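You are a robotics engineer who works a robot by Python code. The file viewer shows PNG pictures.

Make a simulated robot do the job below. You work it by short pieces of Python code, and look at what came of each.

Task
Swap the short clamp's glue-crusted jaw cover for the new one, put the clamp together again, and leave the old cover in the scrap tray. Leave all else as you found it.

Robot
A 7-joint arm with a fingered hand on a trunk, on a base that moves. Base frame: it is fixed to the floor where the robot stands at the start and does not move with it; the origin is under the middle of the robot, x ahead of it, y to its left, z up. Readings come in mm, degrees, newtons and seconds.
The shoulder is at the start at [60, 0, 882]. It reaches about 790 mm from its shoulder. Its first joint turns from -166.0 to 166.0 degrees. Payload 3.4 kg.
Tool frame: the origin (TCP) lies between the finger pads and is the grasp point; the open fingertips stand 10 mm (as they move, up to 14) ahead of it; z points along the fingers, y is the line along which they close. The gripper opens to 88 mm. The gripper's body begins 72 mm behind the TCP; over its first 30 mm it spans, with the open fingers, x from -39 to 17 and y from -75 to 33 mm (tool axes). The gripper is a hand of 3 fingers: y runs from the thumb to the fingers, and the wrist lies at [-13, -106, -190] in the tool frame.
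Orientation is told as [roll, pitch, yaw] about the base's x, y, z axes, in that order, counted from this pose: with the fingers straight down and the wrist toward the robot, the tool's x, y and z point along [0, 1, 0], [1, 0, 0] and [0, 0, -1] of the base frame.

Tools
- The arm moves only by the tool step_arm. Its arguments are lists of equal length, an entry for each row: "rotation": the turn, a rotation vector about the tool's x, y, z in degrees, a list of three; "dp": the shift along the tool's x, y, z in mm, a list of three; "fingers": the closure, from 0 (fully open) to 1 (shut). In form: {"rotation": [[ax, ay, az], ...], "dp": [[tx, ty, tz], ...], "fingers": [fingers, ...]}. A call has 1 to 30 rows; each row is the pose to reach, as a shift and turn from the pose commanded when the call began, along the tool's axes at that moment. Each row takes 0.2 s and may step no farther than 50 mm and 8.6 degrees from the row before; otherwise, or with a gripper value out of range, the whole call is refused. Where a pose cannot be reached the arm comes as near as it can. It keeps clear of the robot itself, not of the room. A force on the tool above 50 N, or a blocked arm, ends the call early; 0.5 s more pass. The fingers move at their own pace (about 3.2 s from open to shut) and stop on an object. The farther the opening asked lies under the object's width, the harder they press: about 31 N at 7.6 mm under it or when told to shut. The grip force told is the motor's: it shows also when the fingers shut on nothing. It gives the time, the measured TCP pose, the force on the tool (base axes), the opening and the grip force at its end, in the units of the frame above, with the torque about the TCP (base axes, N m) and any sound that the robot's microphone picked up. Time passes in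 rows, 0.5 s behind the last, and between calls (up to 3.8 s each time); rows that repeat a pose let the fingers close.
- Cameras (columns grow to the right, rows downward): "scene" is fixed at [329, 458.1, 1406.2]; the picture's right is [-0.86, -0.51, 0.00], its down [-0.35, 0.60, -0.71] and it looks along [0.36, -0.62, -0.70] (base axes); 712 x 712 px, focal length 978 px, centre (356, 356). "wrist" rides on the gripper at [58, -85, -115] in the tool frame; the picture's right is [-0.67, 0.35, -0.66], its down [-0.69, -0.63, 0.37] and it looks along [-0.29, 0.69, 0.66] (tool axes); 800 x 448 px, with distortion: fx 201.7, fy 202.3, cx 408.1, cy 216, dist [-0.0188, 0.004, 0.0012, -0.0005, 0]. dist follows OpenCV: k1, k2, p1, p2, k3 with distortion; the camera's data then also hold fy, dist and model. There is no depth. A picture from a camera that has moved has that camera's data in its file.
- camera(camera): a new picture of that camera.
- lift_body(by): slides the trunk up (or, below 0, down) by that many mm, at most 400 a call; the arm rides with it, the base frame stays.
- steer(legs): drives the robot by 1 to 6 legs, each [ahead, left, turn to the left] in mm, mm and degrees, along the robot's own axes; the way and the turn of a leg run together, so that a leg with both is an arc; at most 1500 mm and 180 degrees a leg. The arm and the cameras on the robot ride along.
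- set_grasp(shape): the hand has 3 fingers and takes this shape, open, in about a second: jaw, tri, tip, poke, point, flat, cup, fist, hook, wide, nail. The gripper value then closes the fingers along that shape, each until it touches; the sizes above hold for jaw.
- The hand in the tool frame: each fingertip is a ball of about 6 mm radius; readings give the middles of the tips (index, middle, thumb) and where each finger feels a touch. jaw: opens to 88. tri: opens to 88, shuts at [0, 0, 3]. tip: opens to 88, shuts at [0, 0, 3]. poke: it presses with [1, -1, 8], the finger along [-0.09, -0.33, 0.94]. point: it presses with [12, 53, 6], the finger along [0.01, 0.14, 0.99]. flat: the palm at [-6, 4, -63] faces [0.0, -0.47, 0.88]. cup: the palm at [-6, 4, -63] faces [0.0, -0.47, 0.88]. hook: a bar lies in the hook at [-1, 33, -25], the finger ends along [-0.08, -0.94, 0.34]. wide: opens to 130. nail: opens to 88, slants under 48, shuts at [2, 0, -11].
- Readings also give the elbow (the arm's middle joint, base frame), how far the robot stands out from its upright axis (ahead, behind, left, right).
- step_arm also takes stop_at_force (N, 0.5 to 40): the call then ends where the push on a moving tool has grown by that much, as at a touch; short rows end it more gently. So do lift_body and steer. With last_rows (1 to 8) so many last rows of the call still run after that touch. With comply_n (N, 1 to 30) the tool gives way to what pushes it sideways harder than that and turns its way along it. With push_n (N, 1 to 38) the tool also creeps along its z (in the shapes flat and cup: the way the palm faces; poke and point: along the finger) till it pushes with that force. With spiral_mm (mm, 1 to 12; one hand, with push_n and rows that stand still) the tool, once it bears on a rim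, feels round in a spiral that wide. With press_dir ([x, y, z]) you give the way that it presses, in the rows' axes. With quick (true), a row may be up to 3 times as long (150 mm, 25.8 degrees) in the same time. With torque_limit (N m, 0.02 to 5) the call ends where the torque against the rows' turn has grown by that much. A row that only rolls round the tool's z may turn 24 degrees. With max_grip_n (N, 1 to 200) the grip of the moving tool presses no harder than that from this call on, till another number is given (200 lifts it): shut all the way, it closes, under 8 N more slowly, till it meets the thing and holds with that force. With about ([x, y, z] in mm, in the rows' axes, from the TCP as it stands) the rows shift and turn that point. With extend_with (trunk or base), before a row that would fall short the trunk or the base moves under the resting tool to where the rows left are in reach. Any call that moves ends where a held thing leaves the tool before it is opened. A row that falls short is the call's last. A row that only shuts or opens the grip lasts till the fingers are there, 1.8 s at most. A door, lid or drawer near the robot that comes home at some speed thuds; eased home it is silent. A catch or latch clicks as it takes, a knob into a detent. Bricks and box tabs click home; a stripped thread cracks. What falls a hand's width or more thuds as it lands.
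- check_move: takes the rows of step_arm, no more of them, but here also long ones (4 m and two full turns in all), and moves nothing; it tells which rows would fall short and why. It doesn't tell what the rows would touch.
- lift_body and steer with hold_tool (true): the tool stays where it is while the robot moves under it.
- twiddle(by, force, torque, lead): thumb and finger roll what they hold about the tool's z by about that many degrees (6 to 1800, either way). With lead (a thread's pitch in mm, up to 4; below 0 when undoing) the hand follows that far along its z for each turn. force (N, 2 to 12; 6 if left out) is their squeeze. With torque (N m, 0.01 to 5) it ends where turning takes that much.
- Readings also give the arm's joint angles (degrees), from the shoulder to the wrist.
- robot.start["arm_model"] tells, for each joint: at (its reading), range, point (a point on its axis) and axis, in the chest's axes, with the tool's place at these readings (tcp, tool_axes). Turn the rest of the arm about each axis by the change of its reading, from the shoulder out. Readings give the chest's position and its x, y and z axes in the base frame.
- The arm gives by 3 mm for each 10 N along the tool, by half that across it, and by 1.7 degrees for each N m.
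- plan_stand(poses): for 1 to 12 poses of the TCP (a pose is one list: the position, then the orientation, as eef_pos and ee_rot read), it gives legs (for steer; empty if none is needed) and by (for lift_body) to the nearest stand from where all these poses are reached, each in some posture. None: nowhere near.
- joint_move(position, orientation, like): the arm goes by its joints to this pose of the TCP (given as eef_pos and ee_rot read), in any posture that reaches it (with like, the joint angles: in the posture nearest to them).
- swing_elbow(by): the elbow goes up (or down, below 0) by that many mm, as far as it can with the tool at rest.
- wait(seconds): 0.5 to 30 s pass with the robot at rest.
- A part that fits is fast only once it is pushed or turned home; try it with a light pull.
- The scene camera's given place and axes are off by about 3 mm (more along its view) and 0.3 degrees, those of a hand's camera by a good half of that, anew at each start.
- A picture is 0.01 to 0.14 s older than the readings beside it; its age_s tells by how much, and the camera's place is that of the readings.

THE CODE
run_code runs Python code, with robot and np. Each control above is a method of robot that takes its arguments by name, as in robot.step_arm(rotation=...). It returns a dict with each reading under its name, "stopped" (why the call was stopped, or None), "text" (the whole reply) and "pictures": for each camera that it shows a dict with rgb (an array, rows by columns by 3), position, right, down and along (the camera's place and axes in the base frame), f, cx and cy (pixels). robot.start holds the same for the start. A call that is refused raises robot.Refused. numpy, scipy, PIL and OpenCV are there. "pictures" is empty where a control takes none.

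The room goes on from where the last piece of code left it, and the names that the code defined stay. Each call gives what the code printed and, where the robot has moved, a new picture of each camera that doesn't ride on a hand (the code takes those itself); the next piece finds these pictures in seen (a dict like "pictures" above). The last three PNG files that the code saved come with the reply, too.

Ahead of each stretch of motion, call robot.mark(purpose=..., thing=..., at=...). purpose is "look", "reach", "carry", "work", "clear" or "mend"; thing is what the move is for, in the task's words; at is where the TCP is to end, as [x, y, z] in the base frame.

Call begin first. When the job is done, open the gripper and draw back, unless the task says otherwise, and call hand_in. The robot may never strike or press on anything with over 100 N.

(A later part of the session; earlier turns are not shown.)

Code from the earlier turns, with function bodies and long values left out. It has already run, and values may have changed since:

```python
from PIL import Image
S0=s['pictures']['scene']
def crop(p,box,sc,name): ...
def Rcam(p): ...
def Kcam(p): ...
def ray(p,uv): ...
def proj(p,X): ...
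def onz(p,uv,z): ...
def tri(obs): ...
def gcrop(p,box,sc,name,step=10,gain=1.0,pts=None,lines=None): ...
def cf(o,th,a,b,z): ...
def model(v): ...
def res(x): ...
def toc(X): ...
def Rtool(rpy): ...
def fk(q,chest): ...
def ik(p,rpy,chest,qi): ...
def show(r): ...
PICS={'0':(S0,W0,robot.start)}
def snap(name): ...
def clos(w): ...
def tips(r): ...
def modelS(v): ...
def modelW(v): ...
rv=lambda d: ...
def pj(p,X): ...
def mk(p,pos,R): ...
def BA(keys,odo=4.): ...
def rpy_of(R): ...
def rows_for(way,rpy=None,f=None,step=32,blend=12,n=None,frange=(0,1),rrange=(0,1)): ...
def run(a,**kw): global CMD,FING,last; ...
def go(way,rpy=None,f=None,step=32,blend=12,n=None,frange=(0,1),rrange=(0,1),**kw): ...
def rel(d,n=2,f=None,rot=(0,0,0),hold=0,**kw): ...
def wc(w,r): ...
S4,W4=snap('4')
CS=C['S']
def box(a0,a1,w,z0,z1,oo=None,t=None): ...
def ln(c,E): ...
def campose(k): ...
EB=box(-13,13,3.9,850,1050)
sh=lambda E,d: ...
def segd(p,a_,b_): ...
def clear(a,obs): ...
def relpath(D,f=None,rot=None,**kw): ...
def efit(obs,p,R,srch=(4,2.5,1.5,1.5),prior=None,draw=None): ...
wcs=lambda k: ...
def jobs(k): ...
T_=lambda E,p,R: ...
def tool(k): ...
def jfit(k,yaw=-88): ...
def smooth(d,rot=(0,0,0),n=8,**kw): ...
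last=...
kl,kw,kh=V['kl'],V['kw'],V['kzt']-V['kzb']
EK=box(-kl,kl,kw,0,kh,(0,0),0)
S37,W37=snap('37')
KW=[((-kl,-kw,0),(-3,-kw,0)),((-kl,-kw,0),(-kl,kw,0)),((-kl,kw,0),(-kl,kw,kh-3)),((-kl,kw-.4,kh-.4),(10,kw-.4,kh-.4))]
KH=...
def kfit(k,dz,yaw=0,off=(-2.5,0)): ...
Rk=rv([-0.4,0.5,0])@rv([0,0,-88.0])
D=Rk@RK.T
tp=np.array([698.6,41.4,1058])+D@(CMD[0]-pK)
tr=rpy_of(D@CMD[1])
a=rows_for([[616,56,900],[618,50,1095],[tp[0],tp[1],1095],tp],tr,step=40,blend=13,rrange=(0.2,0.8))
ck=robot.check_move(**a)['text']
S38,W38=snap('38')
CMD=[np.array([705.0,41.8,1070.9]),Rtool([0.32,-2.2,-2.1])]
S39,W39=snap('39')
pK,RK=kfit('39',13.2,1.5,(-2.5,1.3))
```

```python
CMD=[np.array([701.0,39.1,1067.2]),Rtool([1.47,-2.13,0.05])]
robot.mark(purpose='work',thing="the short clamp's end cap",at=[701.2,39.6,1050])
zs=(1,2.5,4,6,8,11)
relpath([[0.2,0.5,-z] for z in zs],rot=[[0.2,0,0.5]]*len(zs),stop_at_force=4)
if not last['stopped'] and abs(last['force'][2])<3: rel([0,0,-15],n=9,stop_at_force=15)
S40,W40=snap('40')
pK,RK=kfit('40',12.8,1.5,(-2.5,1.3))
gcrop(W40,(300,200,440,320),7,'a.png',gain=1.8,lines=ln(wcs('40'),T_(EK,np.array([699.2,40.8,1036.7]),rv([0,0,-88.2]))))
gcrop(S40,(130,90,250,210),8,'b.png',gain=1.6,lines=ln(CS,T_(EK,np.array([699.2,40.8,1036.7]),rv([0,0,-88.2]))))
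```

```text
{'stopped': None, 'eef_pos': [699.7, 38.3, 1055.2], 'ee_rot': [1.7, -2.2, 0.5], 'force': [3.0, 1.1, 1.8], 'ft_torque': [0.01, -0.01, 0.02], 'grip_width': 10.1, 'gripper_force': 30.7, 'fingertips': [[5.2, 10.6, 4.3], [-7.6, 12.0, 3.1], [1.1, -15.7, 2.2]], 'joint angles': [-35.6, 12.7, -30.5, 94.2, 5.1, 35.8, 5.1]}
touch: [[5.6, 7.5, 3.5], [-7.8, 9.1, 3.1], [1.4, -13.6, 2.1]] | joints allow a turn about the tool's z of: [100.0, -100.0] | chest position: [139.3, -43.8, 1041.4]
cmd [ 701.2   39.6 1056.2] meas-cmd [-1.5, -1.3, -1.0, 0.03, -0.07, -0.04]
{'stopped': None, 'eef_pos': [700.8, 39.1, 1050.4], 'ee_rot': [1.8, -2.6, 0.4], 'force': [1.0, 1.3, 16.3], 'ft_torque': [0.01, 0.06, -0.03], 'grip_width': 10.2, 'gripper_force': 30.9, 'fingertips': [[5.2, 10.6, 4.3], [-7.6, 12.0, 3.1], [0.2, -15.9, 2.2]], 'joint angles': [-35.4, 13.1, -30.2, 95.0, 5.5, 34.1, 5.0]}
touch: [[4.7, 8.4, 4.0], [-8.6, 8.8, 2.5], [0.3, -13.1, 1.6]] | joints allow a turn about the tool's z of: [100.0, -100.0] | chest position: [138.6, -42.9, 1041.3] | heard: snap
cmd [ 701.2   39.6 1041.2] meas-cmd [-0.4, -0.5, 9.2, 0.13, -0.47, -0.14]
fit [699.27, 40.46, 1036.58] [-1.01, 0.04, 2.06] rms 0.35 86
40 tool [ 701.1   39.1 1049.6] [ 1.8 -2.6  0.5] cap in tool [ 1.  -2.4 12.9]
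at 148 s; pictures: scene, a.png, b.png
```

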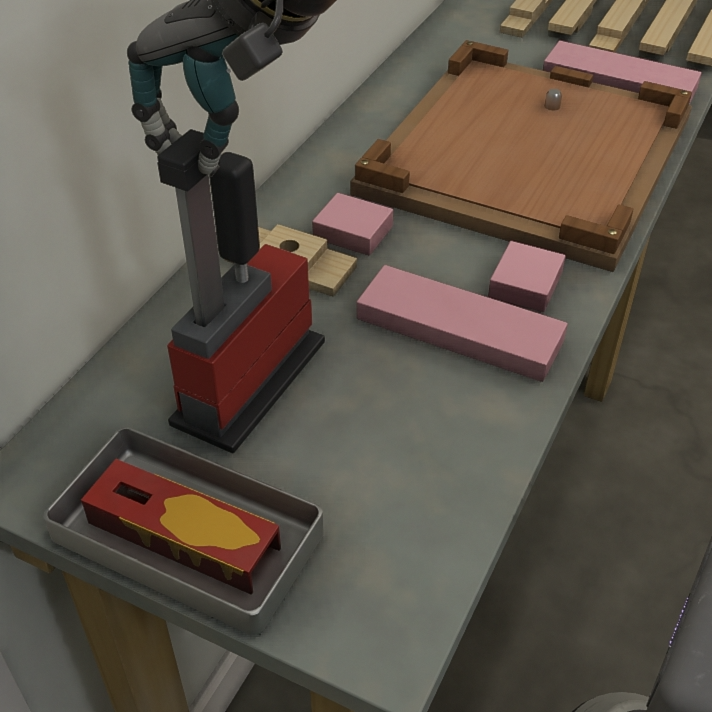

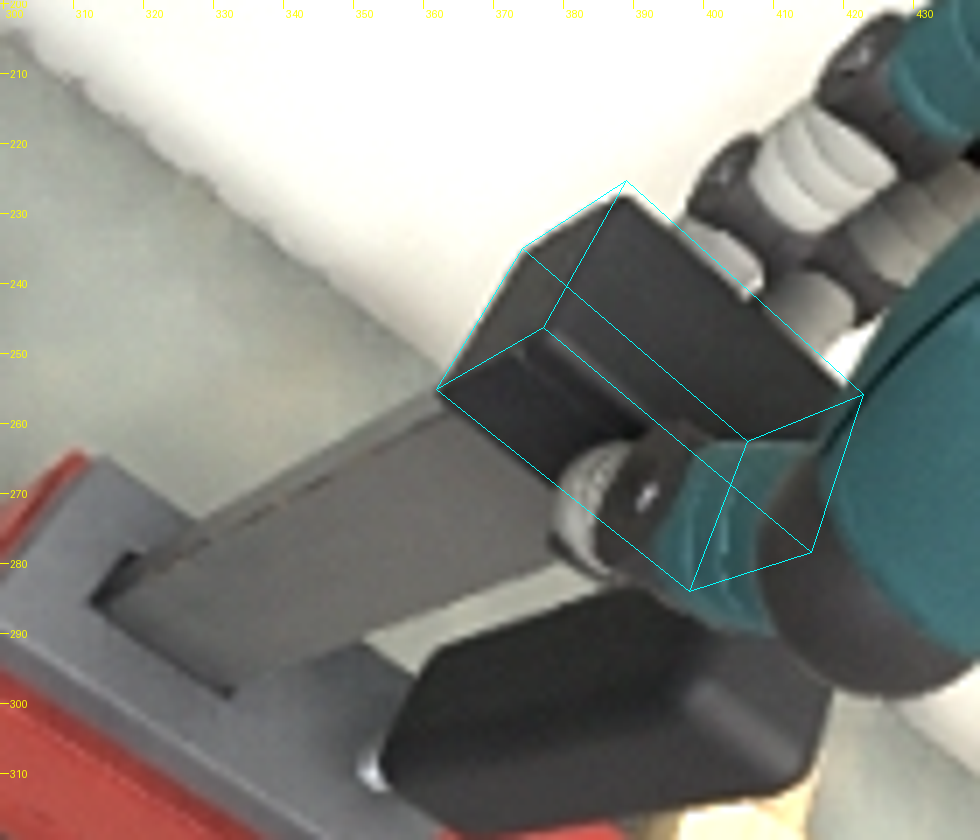

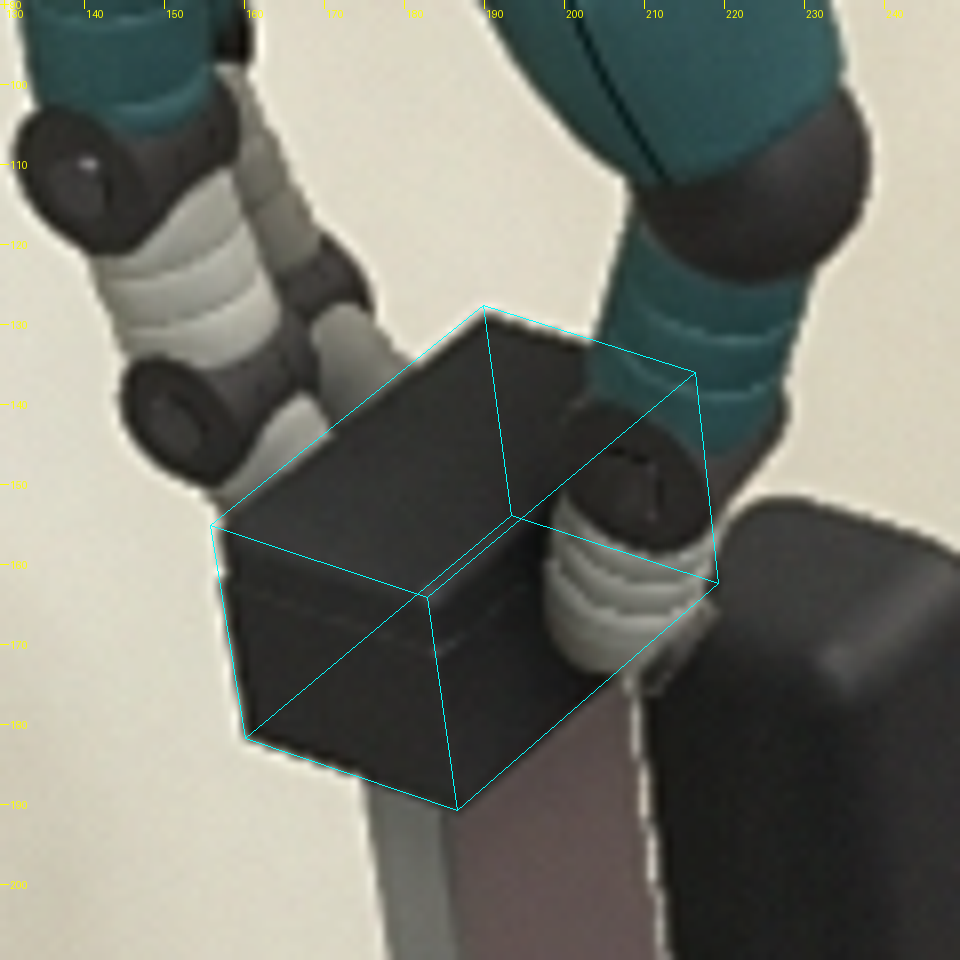

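```python
rel([0,0,9.8],n=5,hold=3)
if last['mean force'][2]>-1.5 and 'pop' not in last['text']: rel([0,0,1.2],n=2,hold=3)
S41,W41=snap('41')
pK,RK=kfit('41',12.8,1.5,(-2.5,1.3))
```

```text
{'stopped': None, 'eef_pos': [700.5, 40.5, 1051.4], 'ee_rot': [1.7, -2.1, 0.6], 'force': [1.8, 2.7, 2.1], 'ft_torque': [-0.03, -0.01, 0.01], 'grip_width': 10.1, 'gripper_force': 31.2, 'fingertips': [[5.2, 10.6, 4.3], [-7.6, 12.0, 3.1], [0.2, -15.9, 2.2]], 'joint angles': [-35.4, 13.0, -30.2, 94.7, 5.1, 34.9, 5.2]}
mean force: [2.51, 1.97, 2.01] | touch: [[5.3, 8.3, 3.4], [-8.1, 8.8, 2.9], [0.1, -13.0, 1.1]] | joints allow a turn about the tool's z of: [100.0, -100.0] | chest position: [140.2, -42.6, 1040.0]
cmd [ 701.2   39.6 1051. ] meas-cmd [-0.7, 0.9, 0.4, 0.03, 0.03, 0.06]
{'stopped': None, 'eef_pos': [700.6, 40.6, 1051.6], 'ee_rot': [1.7, -2.1, 0.7], 'force': [1.2, 1.8, -0.9], 'ft_torque': [0.04, -0.02, 0.03], 'grip_width': 10.1, 'gripper_force': 30.8, 'fingertips': [[5.2, 10.6, 4.3], [-8.8, 11.7, 3.4], [0.2, -15.9, 2.2]], 'joint angles': [-35.3, 13.0, -30.1, 94.6, 5.3, 35.0, 4.8]}
mean force: [2.41, 2.25, -0.42] | touch: [[5.3, 7.8, 3.9], [-9.5, 8.8, 3.1], [1.0, -13.0, 1.9]] | joints allow a turn about the tool's z of: [100.0, -100.0] | chest position: [140.3, -42.5, 1040.1]
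cmd [ 701.2   39.6 1052.2] meas-cmd [-0.6, 1.0, -0.6, 0.03, 0.03, 0.16]
fit [698.27, 41.57, 1037.52] [-0.34, 0.07, 2.03] rms 0.34 85
41 tool [ 700.9   40.2 1051.3] [ 1.7 -2.2  0.7] cap in tool [ 1.  -3.2 13.7]
at 151 s; pictures: scene
```

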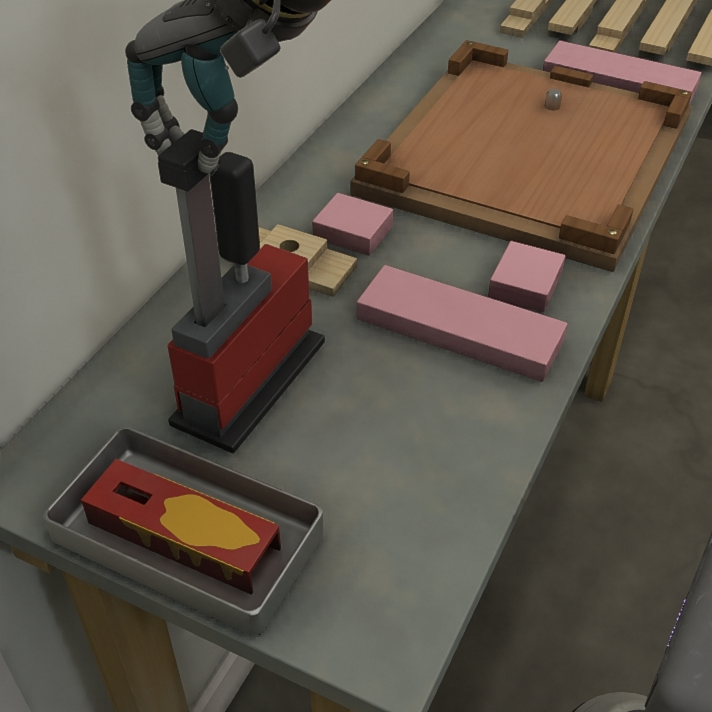

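```python
rel([0.3,0.3,1.3],n=2,hold=3)
S42,W42=snap('42')
pK,RK=kfit('42',13.5,1.5,(-2.5,1.3))
for s_ in (S4,S40,S42): efit([(CS,s_,KH)],[699.2,40.8,1036.7],rv([0,0,-88.2]),prior=lambda p,R:[(p[0]-699.2)*10,R[2,0]*500,R[2,1]*500])
```

```text
{'stopped': None, 'eef_pos': [700.8, 40.5, 1051.9], 'ee_rot': [1.7, -1.9, 0.6], 'force': [0.3, 1.3, -3.7], 'ft_torque': [0.0, 0.01, 0.0], 'grip_width': 10.0, 'gripper_force': 31.1, 'fingertips': [[5.2, 10.6, 4.3], [-8.8, 11.7, 3.4], [0.6, -17.2, 1.7]], 'joint angles': [-35.3, 13.1, -30.1, 94.4, 5.3, 35.2, 5.0]}
mean force: [0.89, 1.34, -3.1] | touch: [[4.9, 7.7, 3.8], [-9.8, 8.4, 2.4], [1.0, -13.8, 2.4]] | joints allow a turn about the tool's z of: [100.0, -100.0] | chest position: [140.2, -42.7, 1040.0]
cmd [ 701.5   39.9 1053.5] meas-cmd [-0.7, 0.6, -1.6, 0.03, 0.23, 0.06]
fit [698.41, 41.61, 1037.54] [-0.41, 0.14, 2.19] rms 0.27 86
42 tool [ 701.    40.2 1051.6] [ 1.7 -2.   0.6] cap in tool [ 1.1 -3.1 14. ]
fit [699.2, 41.07, 1036.88] [-0.01, -0.0, 2.3] rms 0.23 50
fit [699.2, 40.95, 1036.78] [-0.01, -0.0, 2.52] rms 0.27 50
fit [699.2, 40.95, 1036.81] [-0.01, -0.0, 2.51] rms 0.33 50
at 152 s; pictures: scene
```

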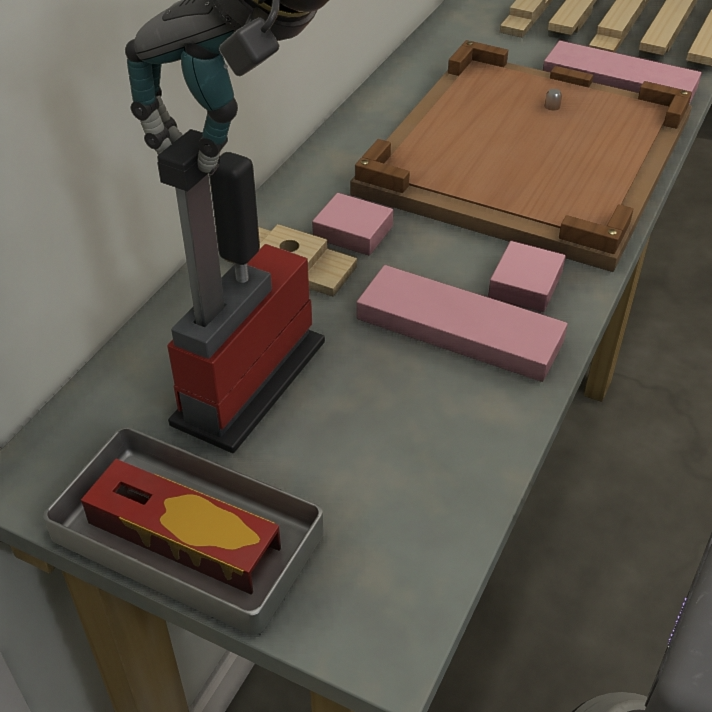

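```python
robot.mark(purpose='clear',thing="the short clamp",at=[560,40,1160])
rel([0,0,0],n=1,f=clos(46))
go([[701.5,40,1115],[560,40,1160]],[0,0,0],f=0.0,step=40,blend=14,rrange=(0.2,1))
S43,W43=snap('43')
Image.fromarray(np.hstack([S0['rgb'],S43['rgb']])).save('a.png')
im=Image.fromarray(np.hstack([S0['rgb'][115:465,140:340],S43['rgb'][115:465,140:340]])); im.resize((1200,1050),Image.BICUBIC).save('b.png')
```

```text
{'stopped': None, 'eef_pos': [699.6, 38.8, 1052.9], 'ee_rot': [1.6, -2.1, 0.4], 'force': [0.0, 0.0, 0.5], 'ft_torque': [-0.01, 0.01, -0.01], 'grip_width': 44.9, 'gripper_force': 0.1, 'fingertips': [[4.9, 28.8, 2.9], [-9.3, 29.5, 3.3], [0.7, -29.6, 2.4]], 'joint angles': [-35.5, 12.9, -30.2, 94.4, 5.0, 35.4, 5.3]}
mean force: [-0.09, 0.31, -1.54] | joints allow a turn about the tool's z of: [100.0, -100.0] | chest position: [139.9, -42.9, 1040.1]
cmd [ 701.5   39.9 1053.5] meas-cmd [-1.9, -1.1, -0.6, -0.07, 0.03, -0.14]
{'stopped': None, 'eef_pos': [560.1, 39.6, 1159.2], 'ee_rot': [0.0, -0.2, 0.3], 'force': [0.4, 1.0, -0.6], 'ft_torque': [0.0, 0.01, 0.02], 'grip_width': 81.4, 'gripper_force': 0.1, 'fingertips': [[4.7, 49.9, 2.9], [-8.8, 49.9, 3.6], [-0.1, -49.4, 1.1]], 'joint angles': [-46.5, -19.4, -23.6, 104.5, -23.8, 59.6, 27.5]}
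joints allow a turn about the tool's z of: [100.0, -130.0] | chest position: [139.0, -42.7, 1041.9]
cmd [ 560.   40. 1160.] meas-cmd [0.1, -0.4, -0.8, 0.0, -0.2, 0.3]
at 156 s; pictures: scene, a.png, b.png
```

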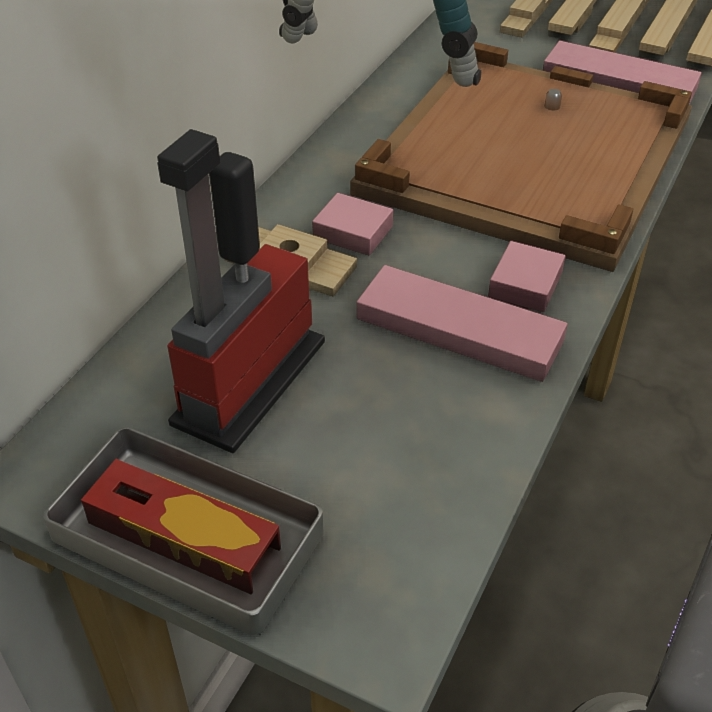

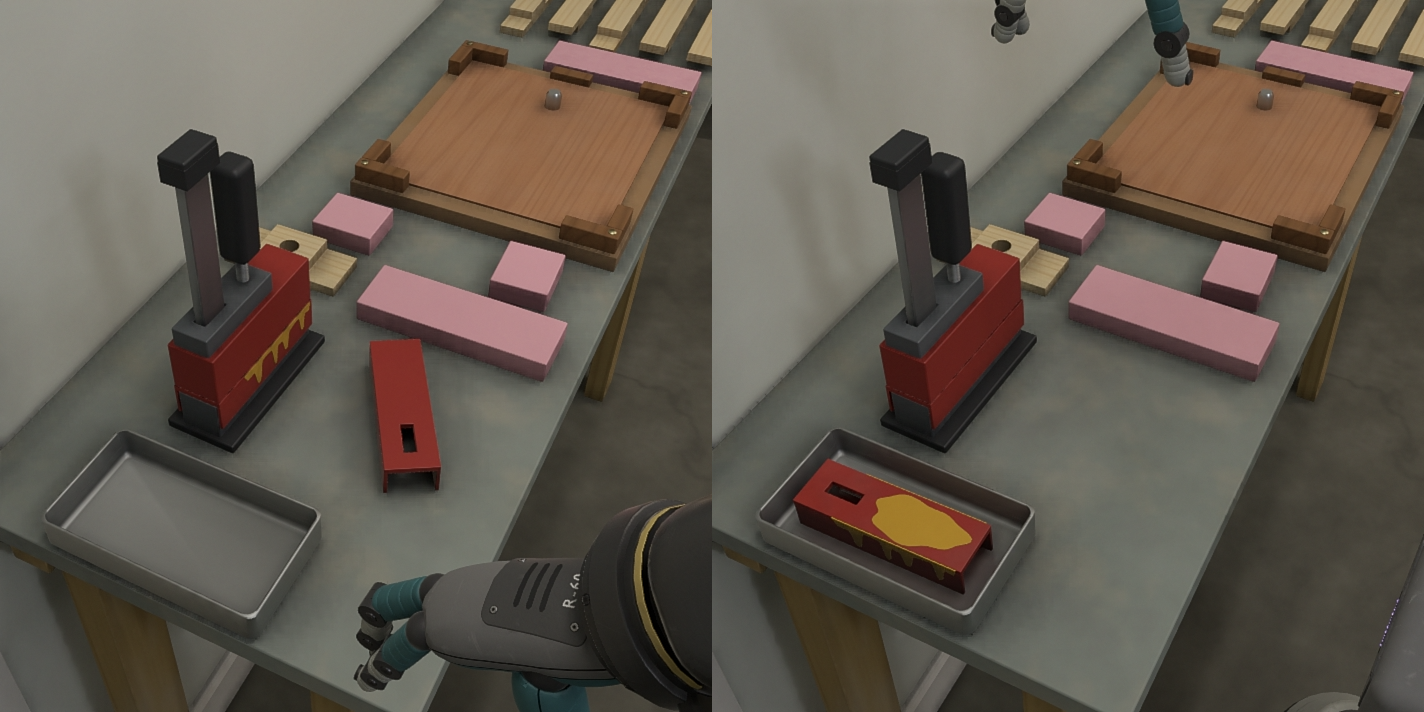

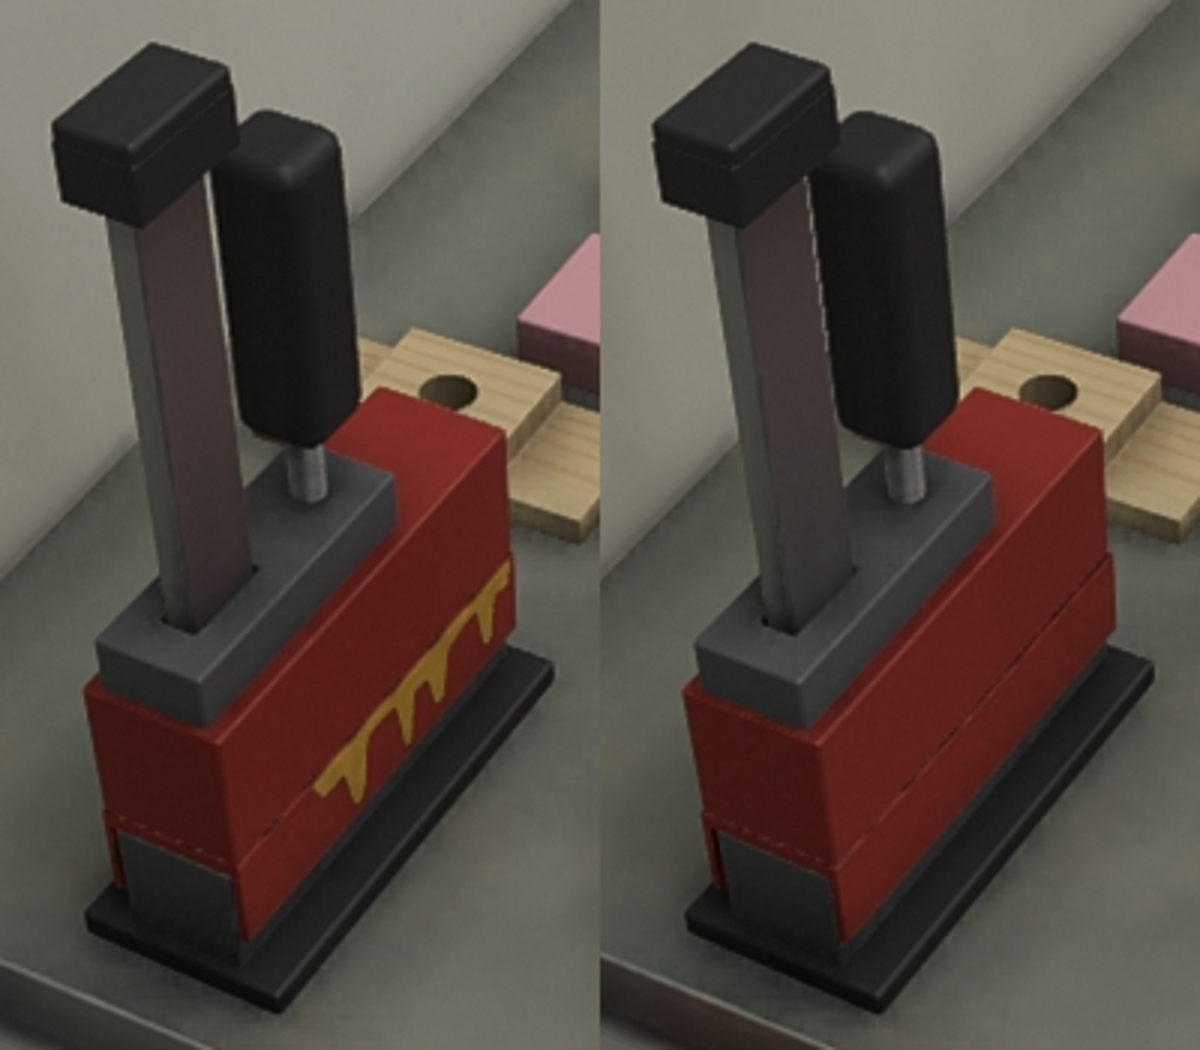

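Request:
hand_in()

```text
Handed in.
```

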